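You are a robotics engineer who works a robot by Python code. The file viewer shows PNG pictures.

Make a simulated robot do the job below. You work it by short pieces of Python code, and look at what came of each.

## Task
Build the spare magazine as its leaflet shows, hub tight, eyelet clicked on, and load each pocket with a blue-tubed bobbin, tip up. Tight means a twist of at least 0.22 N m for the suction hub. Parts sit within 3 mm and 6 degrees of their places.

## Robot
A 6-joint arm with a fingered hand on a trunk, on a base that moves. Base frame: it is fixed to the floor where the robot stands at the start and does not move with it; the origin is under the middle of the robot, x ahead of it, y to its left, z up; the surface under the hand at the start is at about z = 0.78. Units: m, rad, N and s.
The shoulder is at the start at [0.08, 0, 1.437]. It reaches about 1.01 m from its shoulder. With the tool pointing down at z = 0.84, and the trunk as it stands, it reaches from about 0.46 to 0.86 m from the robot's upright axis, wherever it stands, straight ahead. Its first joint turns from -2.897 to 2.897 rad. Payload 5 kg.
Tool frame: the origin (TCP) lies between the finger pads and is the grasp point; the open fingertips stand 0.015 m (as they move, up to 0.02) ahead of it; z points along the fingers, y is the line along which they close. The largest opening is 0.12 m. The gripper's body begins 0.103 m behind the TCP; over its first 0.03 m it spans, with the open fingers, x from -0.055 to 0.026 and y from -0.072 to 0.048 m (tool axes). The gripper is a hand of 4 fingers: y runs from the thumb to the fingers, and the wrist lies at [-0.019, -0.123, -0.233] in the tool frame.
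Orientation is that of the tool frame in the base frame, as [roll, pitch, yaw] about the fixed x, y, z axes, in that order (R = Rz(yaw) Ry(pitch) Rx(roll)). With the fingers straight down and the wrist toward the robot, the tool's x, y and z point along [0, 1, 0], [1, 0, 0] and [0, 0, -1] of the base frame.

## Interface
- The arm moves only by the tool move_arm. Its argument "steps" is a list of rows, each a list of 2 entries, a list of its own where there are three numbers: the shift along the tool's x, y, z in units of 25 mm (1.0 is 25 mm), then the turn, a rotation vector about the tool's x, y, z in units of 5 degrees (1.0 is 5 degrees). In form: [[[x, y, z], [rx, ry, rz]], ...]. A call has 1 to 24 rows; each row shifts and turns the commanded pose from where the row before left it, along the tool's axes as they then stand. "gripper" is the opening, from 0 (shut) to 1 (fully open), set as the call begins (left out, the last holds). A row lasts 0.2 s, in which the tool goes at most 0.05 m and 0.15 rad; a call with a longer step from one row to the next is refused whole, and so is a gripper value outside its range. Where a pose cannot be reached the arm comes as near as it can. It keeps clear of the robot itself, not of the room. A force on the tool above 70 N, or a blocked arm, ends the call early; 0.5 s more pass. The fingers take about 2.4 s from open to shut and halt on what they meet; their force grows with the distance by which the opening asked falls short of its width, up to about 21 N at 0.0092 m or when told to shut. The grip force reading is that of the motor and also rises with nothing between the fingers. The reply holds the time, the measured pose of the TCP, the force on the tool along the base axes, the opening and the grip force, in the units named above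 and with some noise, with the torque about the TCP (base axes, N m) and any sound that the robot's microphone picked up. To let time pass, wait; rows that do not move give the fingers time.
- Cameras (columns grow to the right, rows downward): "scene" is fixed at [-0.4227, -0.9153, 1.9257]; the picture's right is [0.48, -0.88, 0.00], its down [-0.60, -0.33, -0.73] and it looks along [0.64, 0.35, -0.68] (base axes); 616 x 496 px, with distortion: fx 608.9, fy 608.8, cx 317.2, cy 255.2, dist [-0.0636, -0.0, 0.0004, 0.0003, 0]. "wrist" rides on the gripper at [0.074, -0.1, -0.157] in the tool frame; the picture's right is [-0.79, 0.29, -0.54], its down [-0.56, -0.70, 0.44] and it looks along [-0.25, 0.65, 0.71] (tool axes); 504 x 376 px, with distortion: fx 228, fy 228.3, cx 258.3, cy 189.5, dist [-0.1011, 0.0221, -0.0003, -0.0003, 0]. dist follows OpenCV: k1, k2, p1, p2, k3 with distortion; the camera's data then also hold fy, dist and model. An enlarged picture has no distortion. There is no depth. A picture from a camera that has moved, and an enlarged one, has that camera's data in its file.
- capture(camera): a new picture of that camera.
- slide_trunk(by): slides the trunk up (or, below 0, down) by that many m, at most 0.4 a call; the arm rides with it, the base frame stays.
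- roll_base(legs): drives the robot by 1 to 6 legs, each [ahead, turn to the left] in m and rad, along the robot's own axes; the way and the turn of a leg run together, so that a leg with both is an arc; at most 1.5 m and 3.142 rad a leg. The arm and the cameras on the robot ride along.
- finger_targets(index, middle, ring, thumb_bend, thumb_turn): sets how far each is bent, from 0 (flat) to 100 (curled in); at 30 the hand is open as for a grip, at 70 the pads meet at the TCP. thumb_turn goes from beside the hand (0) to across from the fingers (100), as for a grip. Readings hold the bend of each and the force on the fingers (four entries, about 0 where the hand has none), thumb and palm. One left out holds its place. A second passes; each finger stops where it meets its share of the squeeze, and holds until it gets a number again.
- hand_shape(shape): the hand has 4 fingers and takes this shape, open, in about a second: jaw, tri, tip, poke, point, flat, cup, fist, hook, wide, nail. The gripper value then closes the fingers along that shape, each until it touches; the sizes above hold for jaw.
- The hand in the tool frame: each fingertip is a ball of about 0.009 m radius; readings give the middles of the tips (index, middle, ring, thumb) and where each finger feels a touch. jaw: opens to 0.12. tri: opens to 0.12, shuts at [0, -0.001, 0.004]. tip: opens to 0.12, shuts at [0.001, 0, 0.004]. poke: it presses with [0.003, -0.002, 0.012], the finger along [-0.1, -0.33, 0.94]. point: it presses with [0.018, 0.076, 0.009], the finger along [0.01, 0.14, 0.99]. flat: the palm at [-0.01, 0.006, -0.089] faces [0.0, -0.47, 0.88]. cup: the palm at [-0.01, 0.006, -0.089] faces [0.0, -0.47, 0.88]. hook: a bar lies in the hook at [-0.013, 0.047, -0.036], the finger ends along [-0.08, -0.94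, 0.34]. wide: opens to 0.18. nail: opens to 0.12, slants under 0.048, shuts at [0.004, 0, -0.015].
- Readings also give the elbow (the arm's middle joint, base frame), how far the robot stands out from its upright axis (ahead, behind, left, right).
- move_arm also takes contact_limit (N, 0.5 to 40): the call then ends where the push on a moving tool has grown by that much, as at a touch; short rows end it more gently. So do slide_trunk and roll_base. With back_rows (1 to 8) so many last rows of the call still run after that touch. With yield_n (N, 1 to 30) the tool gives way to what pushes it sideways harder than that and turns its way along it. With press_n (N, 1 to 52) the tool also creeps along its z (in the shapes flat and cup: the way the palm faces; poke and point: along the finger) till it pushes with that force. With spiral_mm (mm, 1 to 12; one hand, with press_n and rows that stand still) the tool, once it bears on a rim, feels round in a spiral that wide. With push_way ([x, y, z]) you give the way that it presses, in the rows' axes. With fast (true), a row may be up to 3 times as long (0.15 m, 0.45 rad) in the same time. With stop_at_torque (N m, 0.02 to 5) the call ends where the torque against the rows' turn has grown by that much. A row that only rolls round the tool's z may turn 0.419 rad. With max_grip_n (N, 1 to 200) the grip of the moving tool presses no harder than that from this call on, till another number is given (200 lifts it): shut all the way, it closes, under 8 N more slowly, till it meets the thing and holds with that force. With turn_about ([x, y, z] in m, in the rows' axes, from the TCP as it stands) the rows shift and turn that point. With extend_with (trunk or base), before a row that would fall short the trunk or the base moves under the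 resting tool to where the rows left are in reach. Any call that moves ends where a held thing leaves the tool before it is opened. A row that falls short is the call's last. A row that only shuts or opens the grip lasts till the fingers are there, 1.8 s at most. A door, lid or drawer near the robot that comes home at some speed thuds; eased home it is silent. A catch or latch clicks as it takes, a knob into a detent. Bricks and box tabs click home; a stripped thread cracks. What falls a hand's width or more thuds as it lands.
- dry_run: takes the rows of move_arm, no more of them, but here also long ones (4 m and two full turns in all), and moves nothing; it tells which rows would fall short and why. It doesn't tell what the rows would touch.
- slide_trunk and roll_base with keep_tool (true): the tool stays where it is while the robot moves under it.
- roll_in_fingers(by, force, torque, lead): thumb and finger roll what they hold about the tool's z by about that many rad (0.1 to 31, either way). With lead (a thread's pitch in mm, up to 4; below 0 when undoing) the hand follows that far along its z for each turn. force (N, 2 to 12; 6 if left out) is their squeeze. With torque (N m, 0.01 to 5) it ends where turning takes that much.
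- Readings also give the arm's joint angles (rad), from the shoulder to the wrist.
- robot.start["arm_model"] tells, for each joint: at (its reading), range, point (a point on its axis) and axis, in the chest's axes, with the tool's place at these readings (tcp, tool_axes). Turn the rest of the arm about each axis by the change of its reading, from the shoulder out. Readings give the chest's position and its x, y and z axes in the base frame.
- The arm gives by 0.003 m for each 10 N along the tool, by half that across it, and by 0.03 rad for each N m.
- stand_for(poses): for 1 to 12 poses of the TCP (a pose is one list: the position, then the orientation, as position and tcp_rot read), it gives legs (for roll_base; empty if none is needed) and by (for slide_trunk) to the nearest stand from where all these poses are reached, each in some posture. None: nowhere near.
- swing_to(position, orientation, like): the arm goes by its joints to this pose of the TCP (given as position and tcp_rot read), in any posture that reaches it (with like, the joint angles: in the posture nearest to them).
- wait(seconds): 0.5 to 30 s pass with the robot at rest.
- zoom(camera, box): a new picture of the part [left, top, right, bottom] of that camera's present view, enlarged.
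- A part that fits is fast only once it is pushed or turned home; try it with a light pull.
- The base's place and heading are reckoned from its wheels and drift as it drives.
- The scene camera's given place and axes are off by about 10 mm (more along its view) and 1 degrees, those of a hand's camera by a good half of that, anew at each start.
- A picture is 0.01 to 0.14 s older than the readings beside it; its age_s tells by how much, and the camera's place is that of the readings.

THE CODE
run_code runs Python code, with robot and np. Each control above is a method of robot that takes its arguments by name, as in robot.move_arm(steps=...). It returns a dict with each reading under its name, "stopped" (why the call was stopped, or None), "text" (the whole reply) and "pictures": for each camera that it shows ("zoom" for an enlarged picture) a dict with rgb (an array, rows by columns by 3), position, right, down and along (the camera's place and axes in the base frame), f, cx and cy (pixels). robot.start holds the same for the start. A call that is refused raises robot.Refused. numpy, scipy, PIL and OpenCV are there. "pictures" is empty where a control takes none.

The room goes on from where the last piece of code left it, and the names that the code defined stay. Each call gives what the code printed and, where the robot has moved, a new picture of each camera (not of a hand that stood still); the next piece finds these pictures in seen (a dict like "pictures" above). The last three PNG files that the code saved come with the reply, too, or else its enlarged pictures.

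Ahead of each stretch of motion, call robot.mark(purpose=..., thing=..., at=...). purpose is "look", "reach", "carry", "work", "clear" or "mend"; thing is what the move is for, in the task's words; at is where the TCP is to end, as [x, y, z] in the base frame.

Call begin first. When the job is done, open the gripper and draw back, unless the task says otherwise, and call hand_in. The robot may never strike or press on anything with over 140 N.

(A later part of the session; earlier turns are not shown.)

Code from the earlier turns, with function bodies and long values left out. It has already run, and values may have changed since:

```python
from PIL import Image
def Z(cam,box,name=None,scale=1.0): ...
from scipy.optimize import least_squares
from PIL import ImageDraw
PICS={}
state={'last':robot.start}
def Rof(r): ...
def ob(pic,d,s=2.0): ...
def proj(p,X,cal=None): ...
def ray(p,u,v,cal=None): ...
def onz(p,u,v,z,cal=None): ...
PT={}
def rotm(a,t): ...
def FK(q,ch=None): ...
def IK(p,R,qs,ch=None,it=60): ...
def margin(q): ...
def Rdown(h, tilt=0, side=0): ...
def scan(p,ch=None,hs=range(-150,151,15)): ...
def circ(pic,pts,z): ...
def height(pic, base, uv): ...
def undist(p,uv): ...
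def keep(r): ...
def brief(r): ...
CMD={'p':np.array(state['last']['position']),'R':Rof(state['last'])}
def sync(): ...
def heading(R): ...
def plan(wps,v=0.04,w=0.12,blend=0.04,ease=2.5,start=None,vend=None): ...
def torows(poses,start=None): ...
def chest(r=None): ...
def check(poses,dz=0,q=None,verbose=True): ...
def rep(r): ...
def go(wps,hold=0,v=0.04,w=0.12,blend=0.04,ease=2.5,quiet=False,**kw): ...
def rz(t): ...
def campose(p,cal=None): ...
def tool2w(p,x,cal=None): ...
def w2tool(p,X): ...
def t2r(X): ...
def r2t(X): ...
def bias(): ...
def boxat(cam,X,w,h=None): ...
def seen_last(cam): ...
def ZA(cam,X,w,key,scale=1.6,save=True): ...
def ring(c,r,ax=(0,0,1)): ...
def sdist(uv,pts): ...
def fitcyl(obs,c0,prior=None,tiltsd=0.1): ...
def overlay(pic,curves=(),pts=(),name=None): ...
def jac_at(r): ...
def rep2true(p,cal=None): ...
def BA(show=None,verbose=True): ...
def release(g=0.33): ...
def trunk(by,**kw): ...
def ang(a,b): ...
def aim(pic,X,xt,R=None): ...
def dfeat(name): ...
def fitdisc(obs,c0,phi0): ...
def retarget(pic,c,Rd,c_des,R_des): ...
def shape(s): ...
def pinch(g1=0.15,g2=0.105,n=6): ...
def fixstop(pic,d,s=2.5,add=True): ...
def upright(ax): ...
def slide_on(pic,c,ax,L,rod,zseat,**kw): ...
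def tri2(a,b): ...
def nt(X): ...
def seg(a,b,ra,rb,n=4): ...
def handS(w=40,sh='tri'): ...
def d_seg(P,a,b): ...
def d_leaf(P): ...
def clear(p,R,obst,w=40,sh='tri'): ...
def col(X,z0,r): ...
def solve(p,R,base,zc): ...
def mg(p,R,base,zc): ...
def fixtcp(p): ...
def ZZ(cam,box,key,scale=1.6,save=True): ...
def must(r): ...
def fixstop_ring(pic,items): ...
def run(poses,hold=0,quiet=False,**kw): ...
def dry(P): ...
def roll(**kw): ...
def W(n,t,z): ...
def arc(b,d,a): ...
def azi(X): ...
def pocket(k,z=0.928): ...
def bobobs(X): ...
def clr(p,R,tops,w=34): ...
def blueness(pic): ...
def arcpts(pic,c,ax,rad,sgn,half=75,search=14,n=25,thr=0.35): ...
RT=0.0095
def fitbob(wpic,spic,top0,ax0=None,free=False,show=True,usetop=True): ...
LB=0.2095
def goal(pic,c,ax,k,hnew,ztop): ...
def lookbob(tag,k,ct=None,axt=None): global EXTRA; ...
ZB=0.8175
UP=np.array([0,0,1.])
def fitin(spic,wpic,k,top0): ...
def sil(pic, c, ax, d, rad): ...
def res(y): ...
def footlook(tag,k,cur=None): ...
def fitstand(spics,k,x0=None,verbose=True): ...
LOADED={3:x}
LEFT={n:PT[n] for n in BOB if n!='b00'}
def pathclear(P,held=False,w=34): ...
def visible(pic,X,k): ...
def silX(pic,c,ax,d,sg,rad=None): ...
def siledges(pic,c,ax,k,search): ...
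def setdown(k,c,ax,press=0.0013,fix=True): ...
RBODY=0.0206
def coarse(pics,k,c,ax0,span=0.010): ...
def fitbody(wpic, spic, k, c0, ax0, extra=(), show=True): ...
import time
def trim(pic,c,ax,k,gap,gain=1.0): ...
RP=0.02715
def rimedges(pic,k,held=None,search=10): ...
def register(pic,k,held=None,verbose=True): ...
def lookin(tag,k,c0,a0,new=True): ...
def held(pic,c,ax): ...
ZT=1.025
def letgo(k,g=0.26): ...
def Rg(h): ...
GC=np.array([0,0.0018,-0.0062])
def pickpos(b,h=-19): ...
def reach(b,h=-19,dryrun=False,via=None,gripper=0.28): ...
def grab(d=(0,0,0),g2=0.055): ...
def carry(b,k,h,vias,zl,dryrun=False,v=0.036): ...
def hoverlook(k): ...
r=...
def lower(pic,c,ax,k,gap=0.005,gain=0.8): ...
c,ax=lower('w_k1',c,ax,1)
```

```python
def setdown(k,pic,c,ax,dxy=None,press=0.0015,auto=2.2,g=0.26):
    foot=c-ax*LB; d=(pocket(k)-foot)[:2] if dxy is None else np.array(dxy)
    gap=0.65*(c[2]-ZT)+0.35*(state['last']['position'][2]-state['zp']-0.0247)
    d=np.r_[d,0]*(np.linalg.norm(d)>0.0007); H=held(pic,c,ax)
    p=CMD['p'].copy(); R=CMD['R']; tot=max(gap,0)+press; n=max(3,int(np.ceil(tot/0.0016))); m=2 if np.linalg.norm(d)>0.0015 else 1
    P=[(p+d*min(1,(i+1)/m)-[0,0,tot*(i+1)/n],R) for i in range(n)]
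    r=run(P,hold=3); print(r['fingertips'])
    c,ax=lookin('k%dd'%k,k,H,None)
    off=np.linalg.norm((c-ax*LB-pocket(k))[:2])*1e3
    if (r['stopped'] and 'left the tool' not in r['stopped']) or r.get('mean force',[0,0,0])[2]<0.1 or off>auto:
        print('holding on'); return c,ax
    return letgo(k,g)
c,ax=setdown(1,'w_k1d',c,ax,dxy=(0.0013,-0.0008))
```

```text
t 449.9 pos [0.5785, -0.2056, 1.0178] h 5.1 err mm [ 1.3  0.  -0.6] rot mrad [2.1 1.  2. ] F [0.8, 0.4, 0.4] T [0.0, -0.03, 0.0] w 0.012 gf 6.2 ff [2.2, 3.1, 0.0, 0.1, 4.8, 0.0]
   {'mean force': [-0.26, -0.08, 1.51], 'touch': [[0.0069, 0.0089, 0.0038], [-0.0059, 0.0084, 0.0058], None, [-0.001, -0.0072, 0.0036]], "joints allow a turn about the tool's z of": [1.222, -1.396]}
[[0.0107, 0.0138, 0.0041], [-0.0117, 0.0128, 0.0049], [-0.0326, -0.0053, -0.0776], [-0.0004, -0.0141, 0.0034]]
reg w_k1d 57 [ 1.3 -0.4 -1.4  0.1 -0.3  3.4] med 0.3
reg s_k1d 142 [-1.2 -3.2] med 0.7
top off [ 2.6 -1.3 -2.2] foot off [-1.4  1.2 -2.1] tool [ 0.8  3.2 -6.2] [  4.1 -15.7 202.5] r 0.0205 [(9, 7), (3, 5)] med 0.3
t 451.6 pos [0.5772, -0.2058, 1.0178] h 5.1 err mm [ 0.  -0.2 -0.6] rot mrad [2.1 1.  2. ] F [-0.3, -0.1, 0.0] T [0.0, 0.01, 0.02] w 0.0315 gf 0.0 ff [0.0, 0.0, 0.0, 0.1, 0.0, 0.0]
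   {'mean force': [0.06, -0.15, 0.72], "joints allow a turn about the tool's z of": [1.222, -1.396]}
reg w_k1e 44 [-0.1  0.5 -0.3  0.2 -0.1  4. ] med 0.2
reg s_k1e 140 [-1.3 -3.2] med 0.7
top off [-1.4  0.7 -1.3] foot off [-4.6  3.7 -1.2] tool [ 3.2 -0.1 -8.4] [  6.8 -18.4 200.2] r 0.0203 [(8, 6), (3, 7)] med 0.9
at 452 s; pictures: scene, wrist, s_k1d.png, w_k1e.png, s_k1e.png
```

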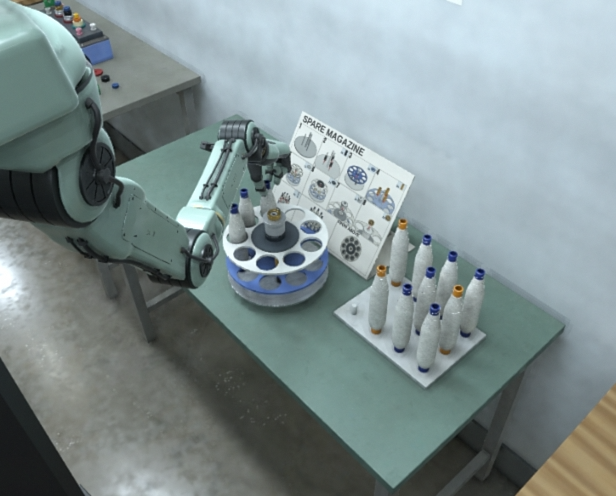

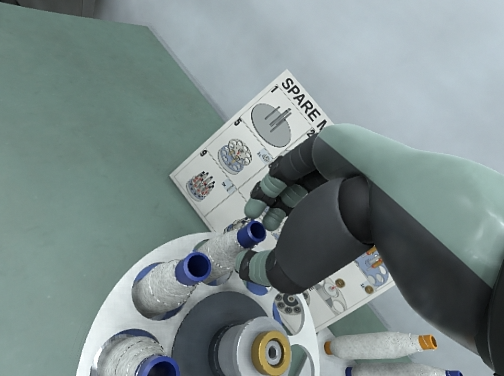

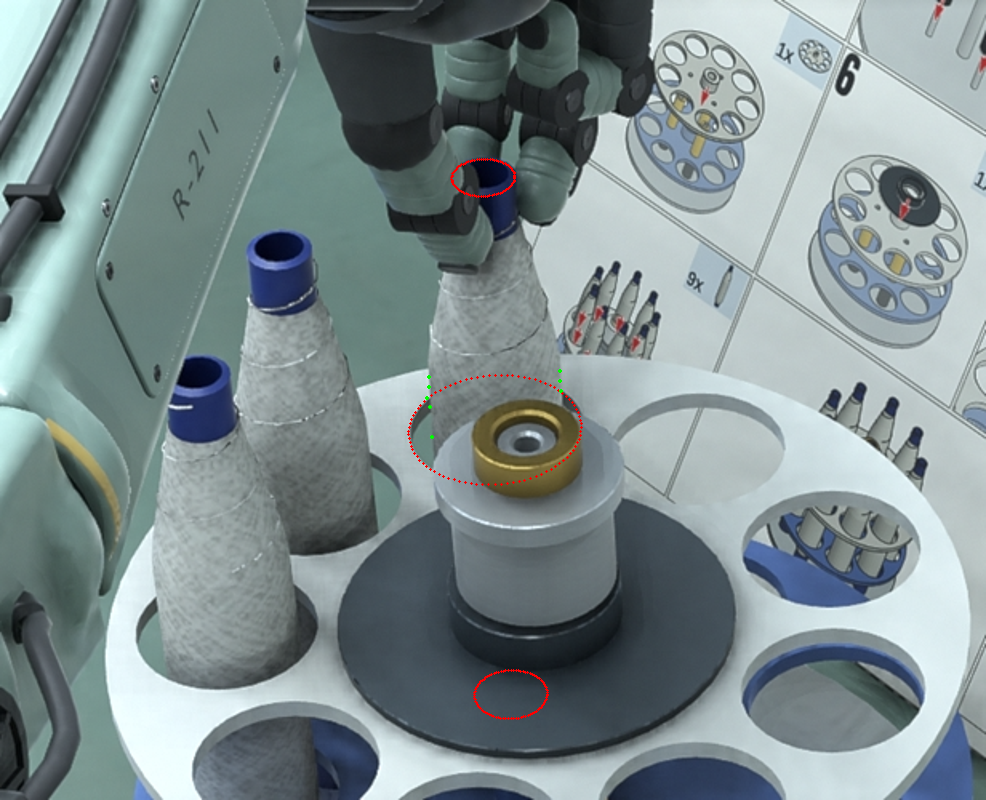

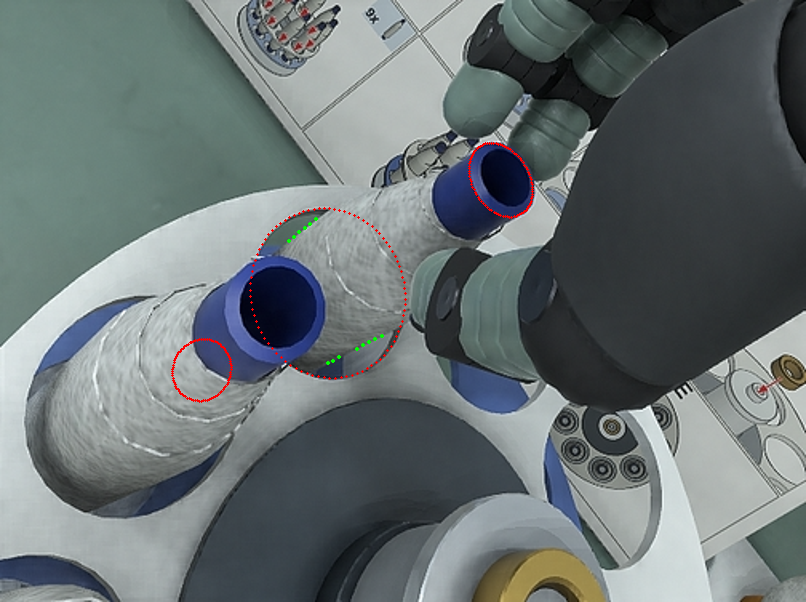

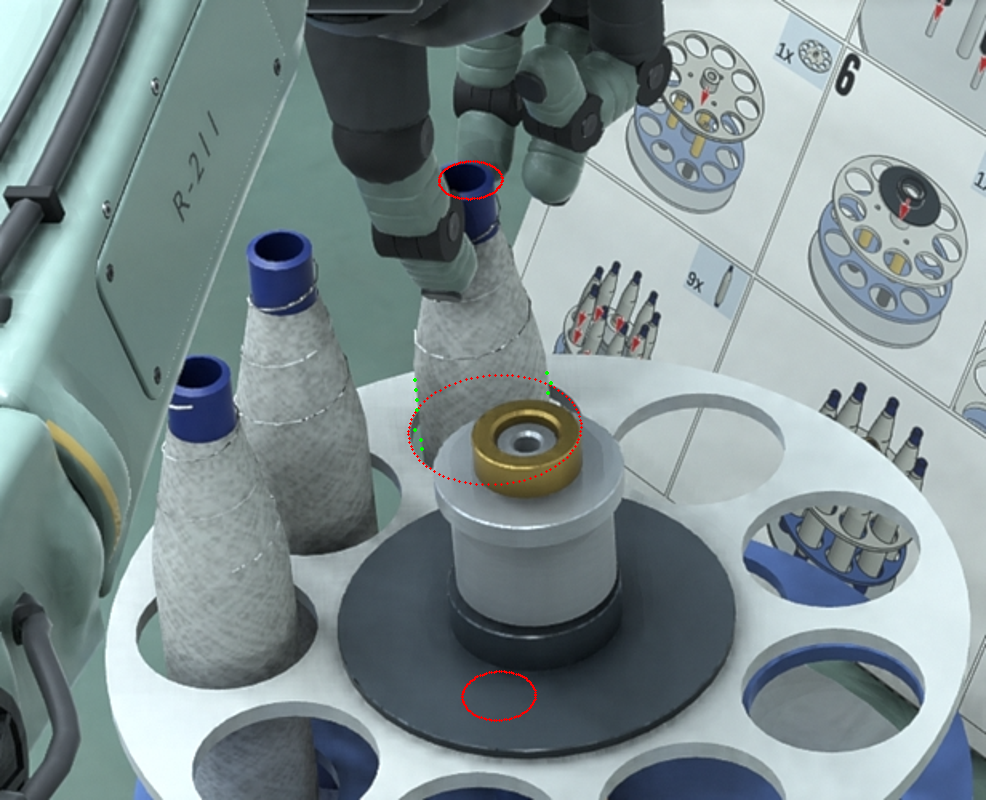

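```python
def fitup(pics,k,x0,show=True,ztop=None):
    x=np.r_[x0[:2],ZT if ztop is None else ztop,RBODY]
    for search in (16,8,5):
        E=[(p,siledges(p,x[:3],UP,k,search)) for p in pics]
        T=[(p,arcpts(p,x[:3],UP,RT,1,half=95,search=search)) for p in pics]
        def res(y):
            r=[]
            for p,e in E: r.append(np.array([(proj(p,silX(p,y[:3],UP,d,sg,y[3]))-u)@n for d,sg,u,n in e])/2)
            for p,q in T:
                if len(q)>3: r.append(sdist(proj(p,ring(y[:3],RT,UP)),q)/3)
            r.append([(y[2]-ZT)/0.001,(y[3]-RBODY)/0.0002])
            return np.concatenate(r)
        s=least_squares(res,x,x_scale=0.001,loss='soft_l1',f_scale=0.6,max_nfev=15); x=s.x
    d=(x[:3]-pocket(k))[:2]*1e3
    print('k',k,'upright: off',np.round(d,1),'|%.1f|'%np.linalg.norm(d),'top z %.4f'%x[2],[(sum(q[1]>0 for q in e),sum(q[1]<0 for q in e)) for p,e in E],[len(q) for p,q in T],'med %.1f'%(2*np.median(np.abs(s.fun))))
    if show:
        for p,e in E:
            overlay(p,[ring(x[:3],RT,UP),ring(pocket(k),RP,UP)],name=p)
            im=Image.open(p+'.png'); dr=ImageDraw.Draw(im)
            for d_,sg,u,n in e: dr.ellipse([u[0]-1.5,u[1]-1.5,u[0]+1.5,u[1]+1.5],fill=(0,255,0))
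            im.save(p+'.png')
    return x[:3]
x=fitup(['w_k1e','s_k1e'],1,pocket(1)+[-0.002,0.002,0])
for k in (2,3): fitup(['w_k1e','s_k1e'],k,LOADED[k],show=False)
ZA('scene',pocket(1,0.975),60,'z_k1',save=False); 
p=PICS['z_k1']; sh=PICS['s_k1e']['shift']*2; p['cx']+=sh[0]/p['scale']; p['cy']+=sh[1]/p['scale']
fitup(['z_k1','w_k1e'],1,x)
```

```text
k 1 upright: off [-2.7  1.7] |3.2| top z 1.0264 [(8, 6), (3, 6)] [25, 19] med 1.1
k 2 upright: off [-1.7  0.7] |1.8| top z 1.0252 [(19, 14), (8, 0)] [25, 25] med 0.4
k 3 upright: off [ 0.7 -0.2] |0.8| top z 1.0249 [(0, 26), (11, 7)] [0, 15] med 0.8
k 1 upright: off [-0.7  0.7] |1.0| top z 1.0256 [(3, 5), (7, 7)] [22, 25] med 0.6
at 453 s; pictures: s_k1e.png, z_k1.png, w_k1e.png
```

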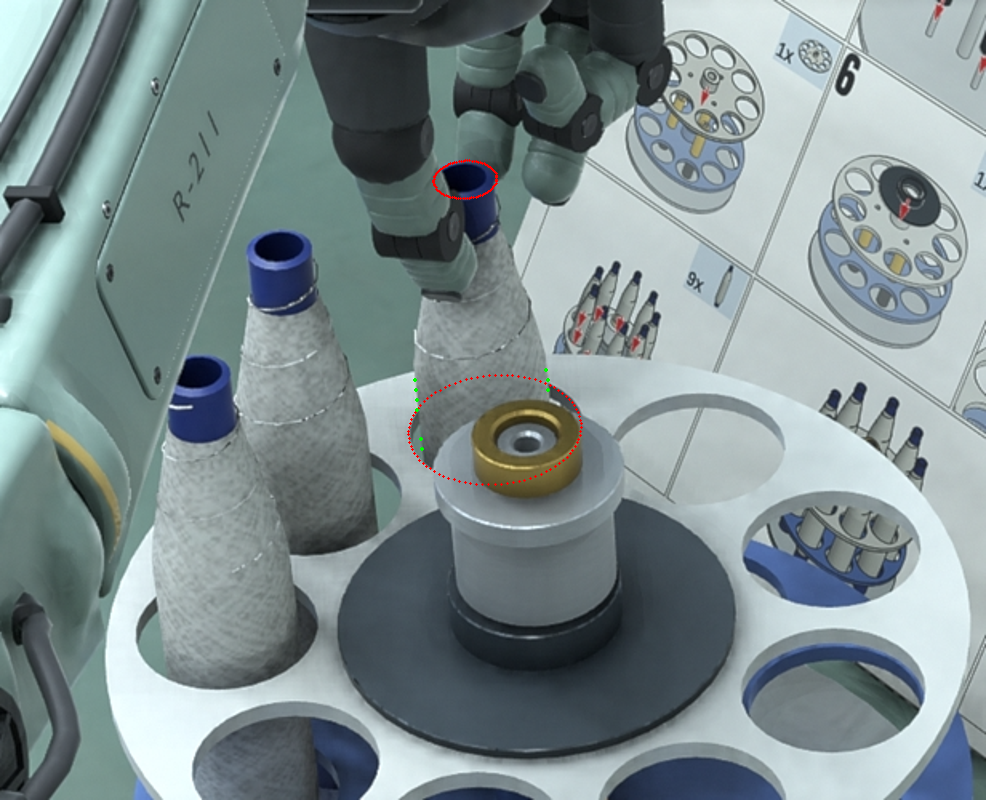

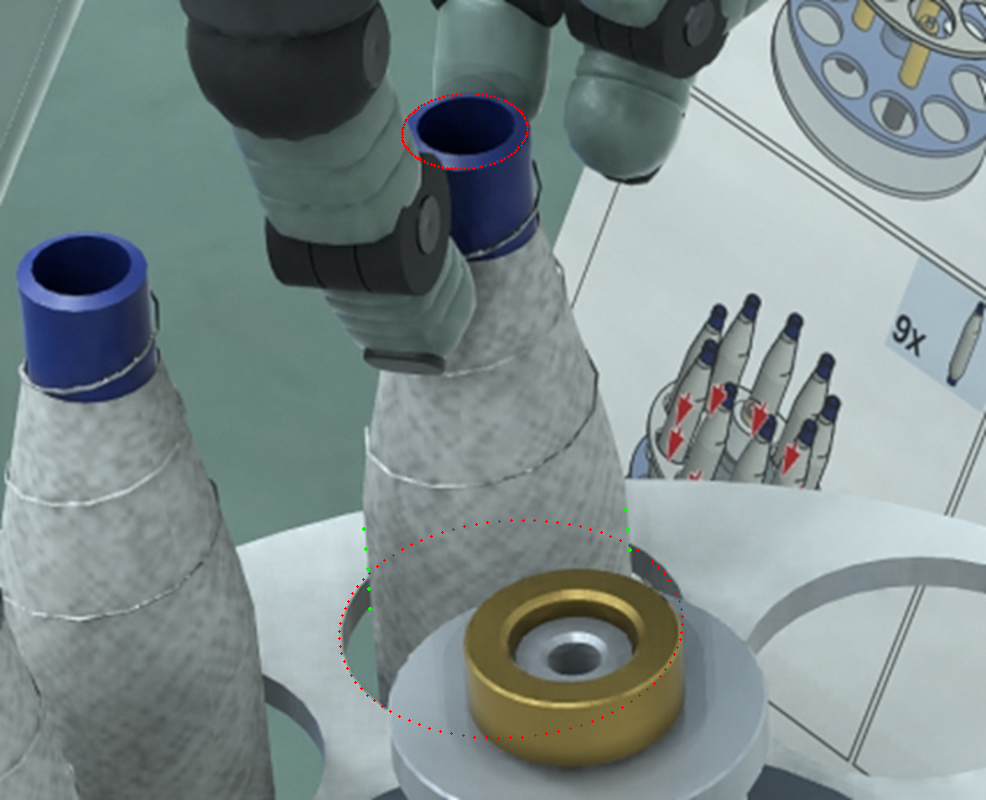

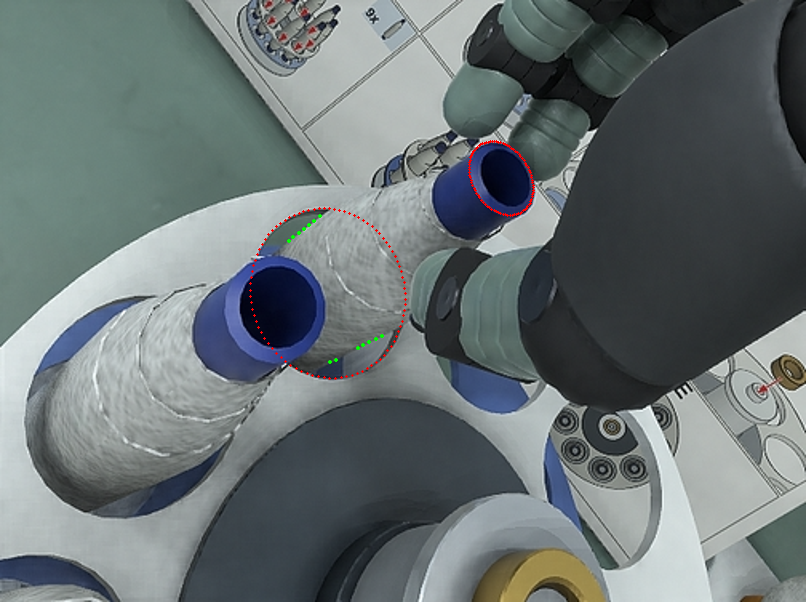

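```python
LOADED[1]=pocket(1,ZT)+[-0.0007,0.0007,0]
def reach(b,h=-19,dryrun=False,via=None,gripper=0.26,bias=(-0.002,0.0002,0.0008)):
    g=pickpos(b,h)+np.array(bias); p=CMD['p'].copy()
    P=plan([(np.r_[p[:2],1.080],None)]+([via] if via else [])+[(np.r_[g[:2],1.066],Rg(h)),(g,Rg(h))],v=0.036,blend=0.026,ease=3)
    cl=pathclear(P[2:],w=33); print('clearance',cl); m,e,_=check(P)
    if dryrun: return
    assert e<2e-3 and cl[1]>=3
    robot.mark(purpose='reach',thing='blue-tubed bobbin',at=g.tolist())
    r=run(P,gripper=gripper)
    if r['stopped']: return r
    ZZ('wrist',[200,185,320,275],'w_'+b,save=False)
    print('in tool (model)',np.round(w2tool('w_'+b,PT[b])*1e3,1))
    xx=tool2w('w_'+b,GC); xx[2]=PT[b][2]-0.0005
    for search in (25,10,6):
        q=arcpts('w_'+b,xx,UP,RT,1,half=95,search=search)
        if len(q)<5: break
        s=least_squares(lambda y:sdist(proj('w_'+b,ring(np.r_[y,xx[2]],RT,UP)),q)/2,xx[:2],x_scale=0.001,loss='soft_l1'); xx[:2]=s.x
    overlay('w_'+b,[ring(xx,RT,UP)],[tool2w('w_'+b,GC)],name='w_'+b)
    state['off']=(w2tool('w_'+b,xx)+w2tool('w_'+b,PT[b]))/2-GC
    print('in tool (seen)',np.round(w2tool('w_'+b,xx)*1e3,1),len(q),'off',np.round(state['off']*1e3,1))
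    return r
r=reach('b21')
```

```text
clearance ('b21', 5)
rows 19 margin 0.77 err 0.0000 dq 0.08 elbow low [ 0.1148 -0.3885  1.2121] q end [ 0.1409  0.5773  0.      1.0624 -0.0029 -0.9366  0.0048]
t 456.7 pos [0.5985, -0.6179, 0.9975] h -18.7 err mm [ 1.7 -1.2  0.1] rot mrad [ 0.6 -1.3  4.8] F [-0.2, 0.6, 0.4] T [0.05, -0.02, 0.04] w 0.0315 gf 0.1 ff [0.0, 0.1, 0.0, 0.0, 0.1, 0.0]
   {"joints allow a turn about the tool's z of": [1.222, -0.873]}
in tool (model) [ 1.1  0.3 -5.4]
in tool (seen) [-0.1  2.2 -4.8] 25 off [ 0.5 -0.5  1.1]
at 457 s; pictures: scene, wrist, w_b21.png
```

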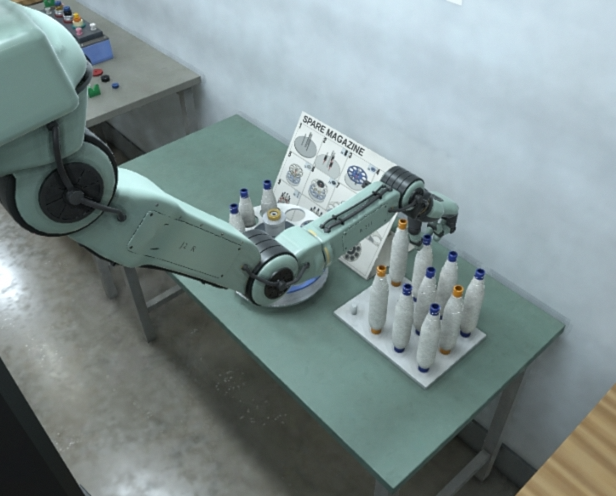

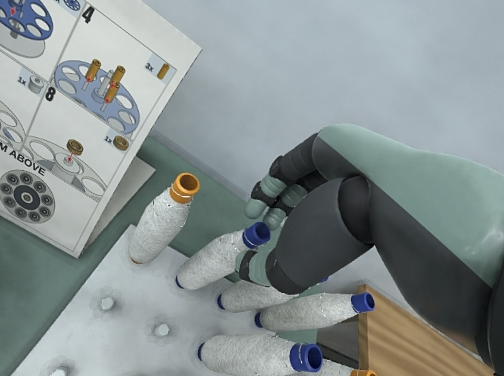

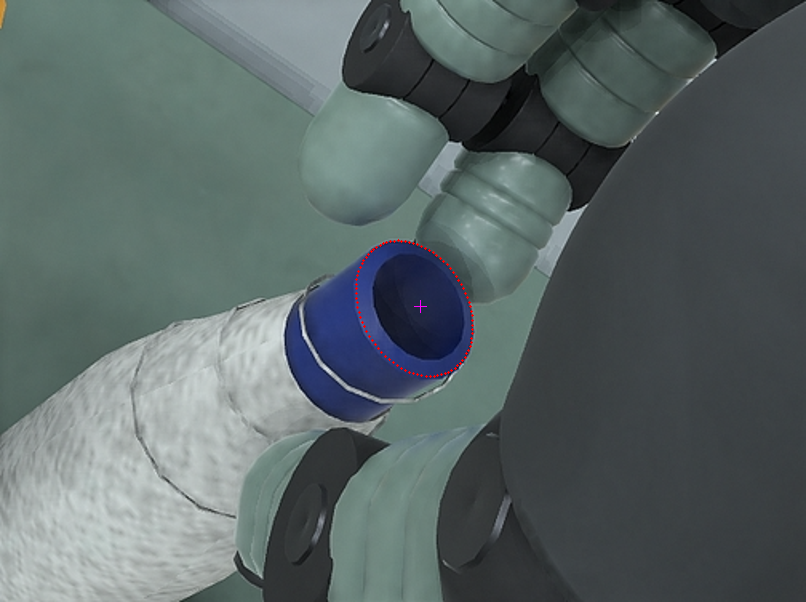

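```python
def letgo(k,g=0.26):
    robot.mark(purpose='clear',thing='blue-tubed bobbin',at=CMD['p'].tolist())
    r=release(g); rep(r); time.sleep(1.2); tag='k%de'%k
    ZZ('wrist',[130,180,340,340],'w_'+tag,save=False); ZA('scene',pocket(k,0.94),120,'s_'+tag,save=False)
    x0=pocket(k,ZT); register('w_'+tag,k,x0,False); register('s_'+tag,k,x0,False)
    x=fitup(['w_'+tag,'s_'+tag],k,x0); LOADED[k]=x
    return x,UP
r=grab()
if r['finger forces'][4]>2.5:
    r=carry('b21',0,0,[(0.597,-0.47,1.245)],1.25)
    c,ax=hoverlook(0)
```

```text
t 458.2 pos [0.5983, -0.6176, 0.9976] h -18.7 err mm [ 1.5 -0.9  0.2] rot mrad [ 0.6 -1.3  4.8] F [0.0, 0.6, -0.6] T [0.0, -0.02, 0.0] w 0.0165 gf 3.5 ff [0.5, 0.8, 0.1, 0.0, 1.7, 0.0]
   {'mean force': [-0.12, 0.01, 0.23], 'touch': [[0.0055, 0.0087, 0.0039], [-0.0051, 0.0089, 0.0046], None, [0.0, -0.0072, 0.0032]], "joints allow a turn about the tool's z of": [1.222, -0.873]}
t 459.3 pos [0.5983, -0.6176, 0.9977] h -18.7 err mm [ 1.5 -0.9  0.3] rot mrad [ 0.6 -1.3  4.8] F [-0.2, 0.0, -0.8] T [0.0, 0.0, -0.01] w 0.0151 gf 4.9 ff [0.7, 1.7, 0.0, 0.0, 2.8, 0.0]
   {'mean force': [0.3, -0.02, -0.22], 'touch': [[0.0066, 0.009, 0.0039], [-0.0067, 0.0087, 0.0042], None, [-0.0001, -0.0065, 0.0025]], "joints allow a turn about the tool's z of": [1.222, -0.873]}
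t 460.1 pos [0.5991, -0.618, 0.9974] h -18.7 err mm [ 2.3 -1.3  0. ] rot mrad [-0.7 -5.1  4.8] F [-0.3, -0.3, 0.2] T [-0.03, 0.01, -0.03] w 0.012 gf 6.5 ff [1.5, 3.0, 0.1, 0.1, 4.2, 0.0]
   {'mean force': [-0.2, -0.08, 0.14], 'touch': [[0.0064, 0.0084, 0.0035], [-0.0058, 0.0086, 0.0054], None, [0.0003, -0.0059, 0.0027]], "joints allow a turn about the tool's z of": [1.222, -0.873]}
[[0.0111, 0.0152, 0.0055], [-0.0102, 0.0133, 0.0043], [-0.0327, -0.0049, -0.0767], [0.0006, -0.0153, 0.0027]]
clearance ('1', 23)
rows 23 margin 0.40 err 0.0000 dq 0.10 elbow low [ 0.1378 -0.4807  1.2379] q end [-0.3882  0.5989  0.      1.4768 -0.1319 -1.3842  0.1792]
t 465.5 pos [0.6024, -0.2634, 1.1484] h 0.2 err mm [ 3.2  0.6 -0.3] rot mrad [-2.  -2.   4.2] F [0.4, -0.4, -1.8] T [-0.05, 0.03, 0.02] w 0.0115 gf 5.4 ff [1.2, 2.8, 0.0, 0.1, 4.3, 0.1]
   {'touch': [[0.0067, 0.0093, 0.0041], [-0.006, 0.0076, 0.0051], None, [0.0003, -0.0063, 0.0037]], "joints allow a turn about the tool's z of": [1.571, -1.571]}
[[0.0111, 0.0152, 0.0055], [-0.0121, 0.0127, 0.004], [-0.0327, -0.0049, -0.0767], [0.0012, -0.0138, 0.0031]]
reg w_k0 63 [ 1.  -0.1 -1.7  0.1 -0.6  3.1] med 0.2
reg s_k0 92 [-0.7 -2.8] med 0.5
top off [  3.4   1.4 124.6] foot off [ -0.1  -0.5 124.6] tool [ 0.9  3.5 -3.5] [ -0.3 -12.4 205.4] r 0.0208 [(26, 19), (23, 23)] med 0.4
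at 465 s; pictures: scene, wrist, w_k0.png, s_k0.png
```

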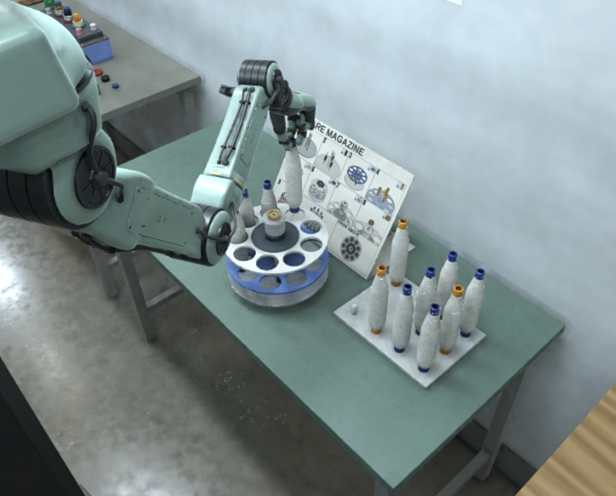

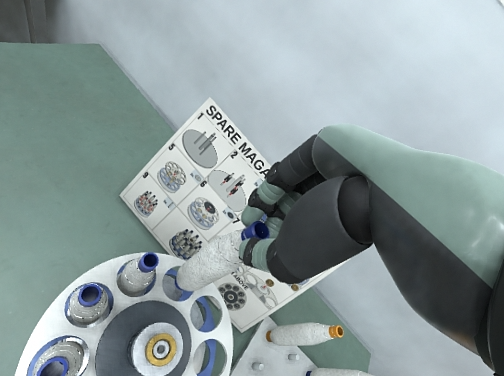

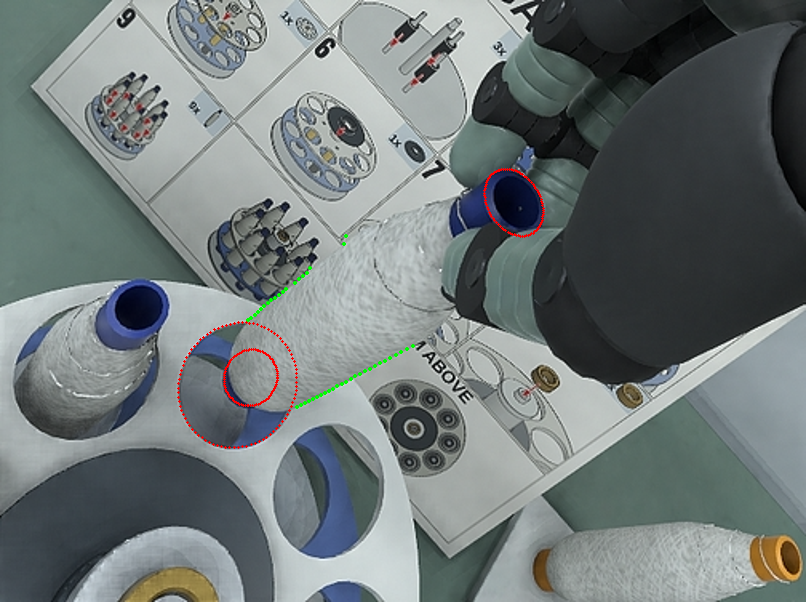

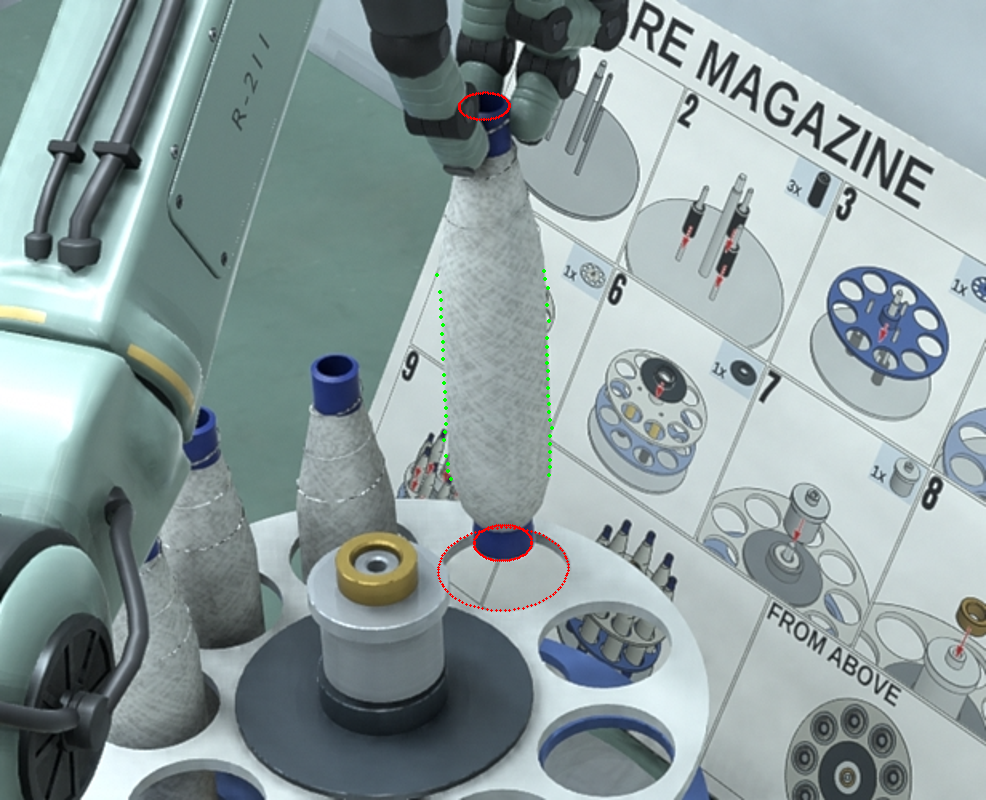

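```python
c,ax=lower('w_k0',c,ax,0,gap=0.0045,gain=0.9)
```

```text
t 467.7 pos [0.5967, -0.2654, 1.0259] h 0.4 err mm [ 0.5 -0.2 -0.7] rot mrad [-0.3 -1.8  7.1] F [0.2, -0.5, -0.6] T [0.0, -0.02, 0.0] w 0.012 gf 5.9 ff [1.8, 3.3, 0.1, 0.0, 4.6, 0.1]
   {'touch': [[0.0058, 0.0088, 0.0049], [-0.0062, 0.008, 0.0055], None, [0.0003, -0.007, 0.0044]], "joints allow a turn about the tool's z of": [1.222, -1.396]}
[[0.0111, 0.0152, 0.0055], [-0.0121, 0.0127, 0.004], [-0.0327, -0.0049, -0.0767], [-0.0004, -0.0146, 0.0035]] gap by height 3.8
reg w_k0d 43 [ 0.3  0.  -1.9  0.  -0.1  3. ] med 0.2
reg s_k0d 125 [-1. -3.] med 0.8
top off [-0.9 -0.2  3. ] foot off [-1.5  1.9  3. ] tool [ 0.9  2.7 -4.1] [  1.3 -13.4 204.8] r 0.0206 [(10, 10), (16, 5)] med 0.2
foot if unchanged in the grip [-0.4  0.3  2.5]
at 468 s; pictures: scene, wrist, w_k0d.png, s_k0d.png
```

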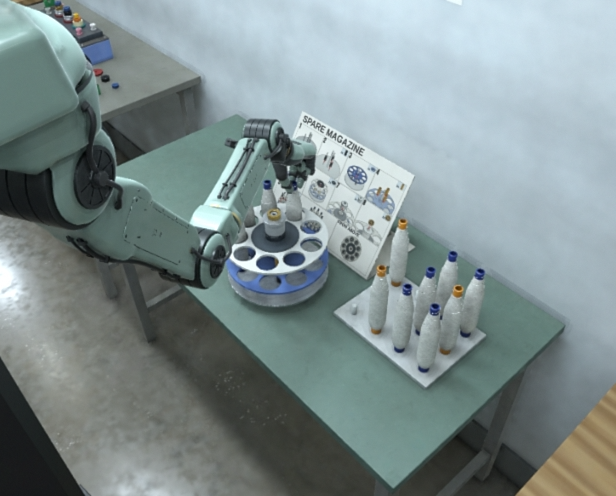

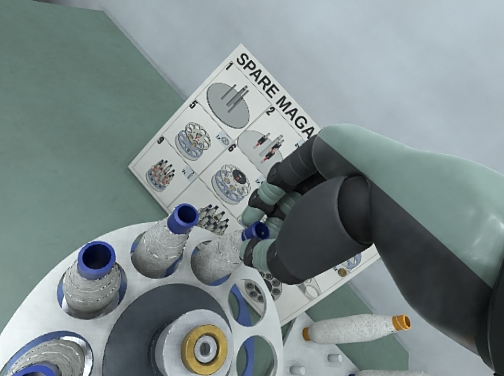

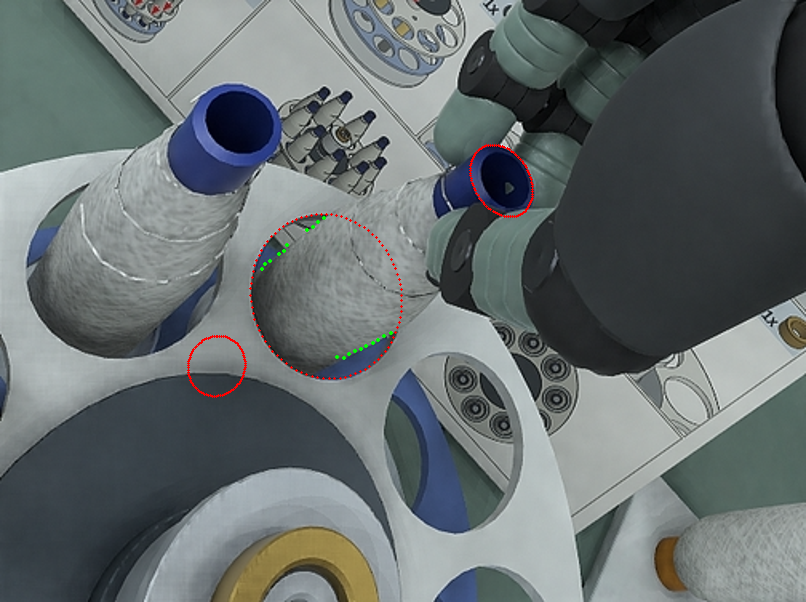

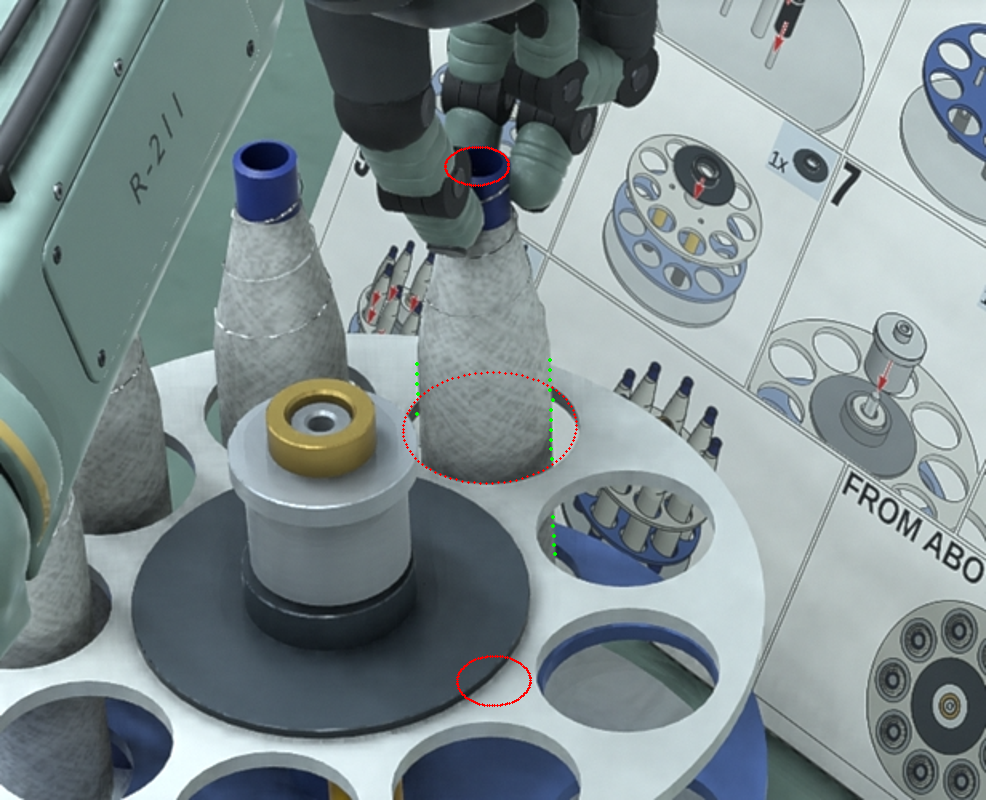

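```python
c,ax=setdown(0,'w_k0d',c,ax,dxy=(0.0014,-0.0014))
```

```text
t 469.2 pos [0.5987, -0.2676, 1.0208] h 0.4 err mm [ 1.1 -1.   0.3] rot mrad [-0.3 -2.8  7.1] F [0.1, 0.0, 1.8] T [0.0, 0.02, 0.01] w 0.0125 gf 5.8 ff [2.0, 3.7, 0.0, 0.1, 5.1, 0.0]
   {'mean force': [-0.14, -0.1, 1.07], 'touch': [[0.006, 0.0091, 0.0039], [-0.0063, 0.0081, 0.0059], None, [0.0005, -0.0073, 0.004]], "joints allow a turn about the tool's z of": [1.222, -1.396]}
[[0.0111, 0.0152, 0.0055], [-0.0121, 0.0127, 0.004], [-0.0327, -0.0049, -0.0767], [0.0002, -0.0137, 0.0028]]
reg w_k0d 64 [-0.4  0.5 -1.4  0.1  0.1  4.6] med 0.3
reg s_k0d 126 [-1.2 -3. ] med 0.8
top off [ 0.9 -2.2 -2.1] foot off [ 0.1  0.  -2.1] tool [ 0.9  2.7 -4.4] [  1.2 -13.8 204.4] r 0.0207 [(10, 10), (14, 8)] med 0.3
t 470.8 pos [0.5982, -0.2661, 1.0196] h 0.4 err mm [ 0.6  0.5 -0.9] rot mrad [-0.3 -1.8  7.1] F [-1.2, 0.0, -0.5] T [-0.01, -0.02, 0.01] w 0.0328 gf 0.1 ff [0.1, 0.0, 0.0, 0.0, 0.1, 0.0]
   {'mean force': [-0.08, -0.05, 0.57], "joints allow a turn about the tool's z of": [1.222, -1.396]}
k 0 upright: off [-0.5 -0.2] |0.5| top z 1.0243 [(9, 10), (15, 8)] [25, 25] med 0.4
at 471 s; pictures: scene, wrist, s_k0d.png, w_k0e.png, s_k0e.png
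```

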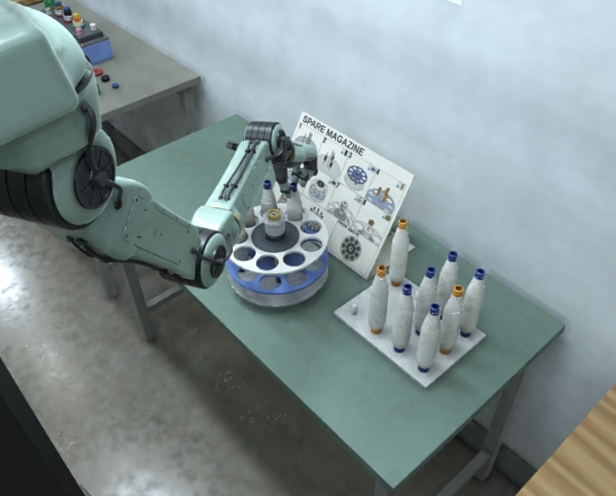

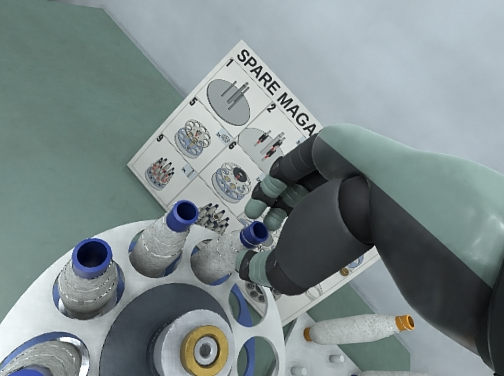

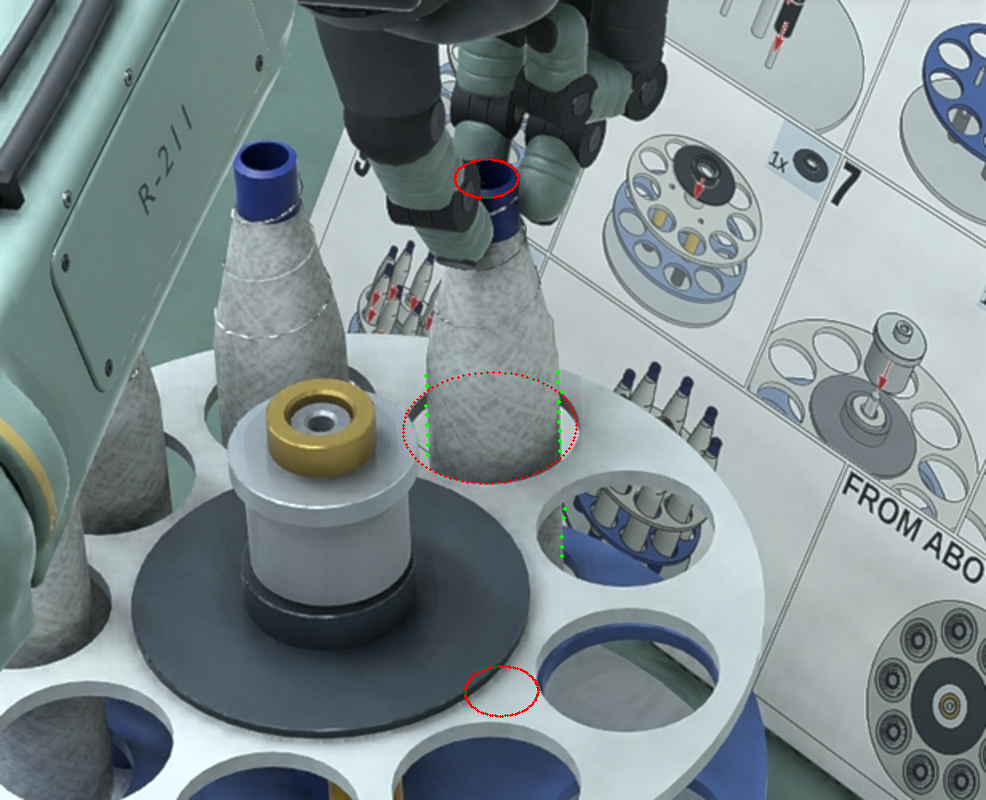

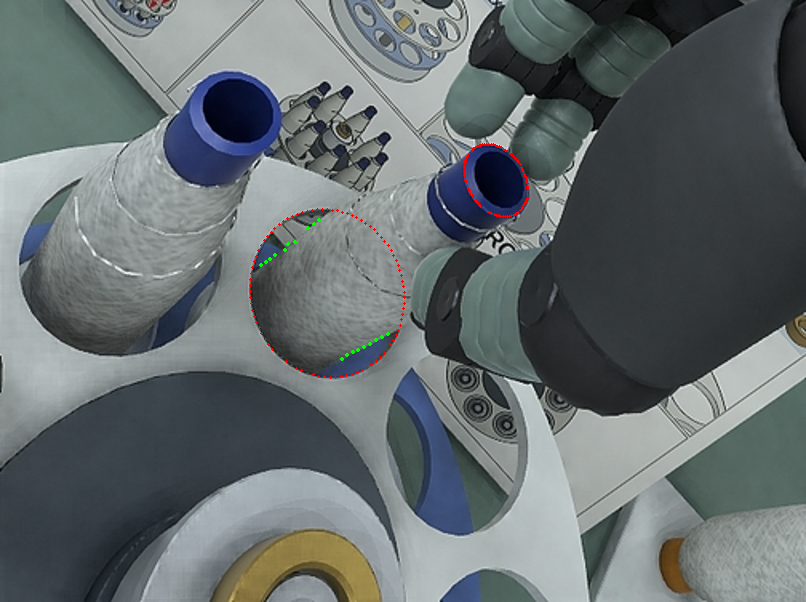

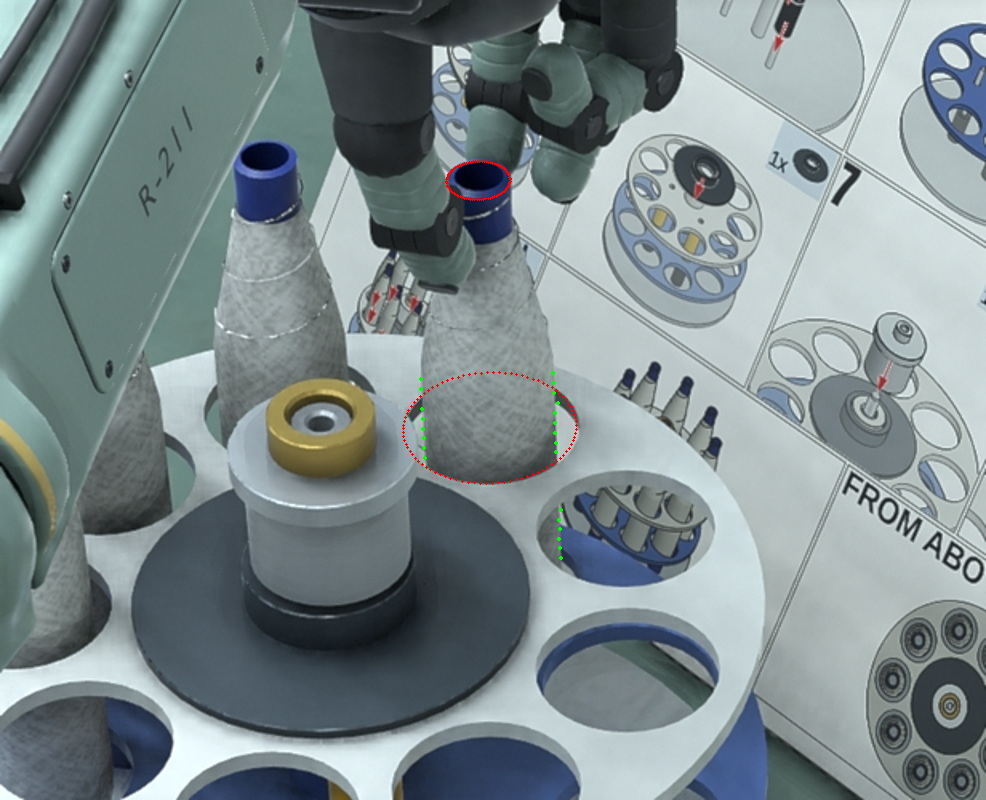

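```python
def Rg(h): return Rdown(h,-4.0,-0.2)
GC=np.array([0.0003,0.002,-0.0058])
r=reach('b02',h=-19)
if not r['stopped']:
    b_=LEFT['b02']; P=carry('b02',4,-5,[(0.423,-0.51,1.24)],1.25,dryrun=True); LEFT['b02']=b_
```

```text
clearance ('b02', 5)
rows 18 margin 0.67 err 0.0000 dq 0.08 elbow low [-0.0039 -0.4516  1.1649] q end [ 0.3033  0.1836  0.      1.6674  0.1112 -1.1437 -0.1681]
t 474.7 pos [0.4331, -0.6393, 0.9969] h -18.9 err mm [ 1.9 -1.2 -0.9] rot mrad [0.6 3.2 2. ] F [0.0, 0.0, 0.7] T [-0.02, -0.02, -0.02] w 0.0329 gf 0.1 ff [0.0, 0.1, 0.0, 0.1, 0.0, 0.0]
   {"joints allow a turn about the tool's z of": [2.793, -2.269]}
in tool (model) [ 2.7  1.4 -4.2]
in tool (seen) [ 0.   1.2 -3.7] 25 off [ 1.  -0.7  1.9]
clearance ('3', 24)
rows 25 margin 0.10 err 0.0000 dq 0.10 elbow low [-0.0032 -0.4522  1.1651] q end [-0.5854  0.2424  0.      2.0691 -0.3149 -1.6531  0.3508]
at 475 s; pictures: scene, wrist, w_b02.png
```

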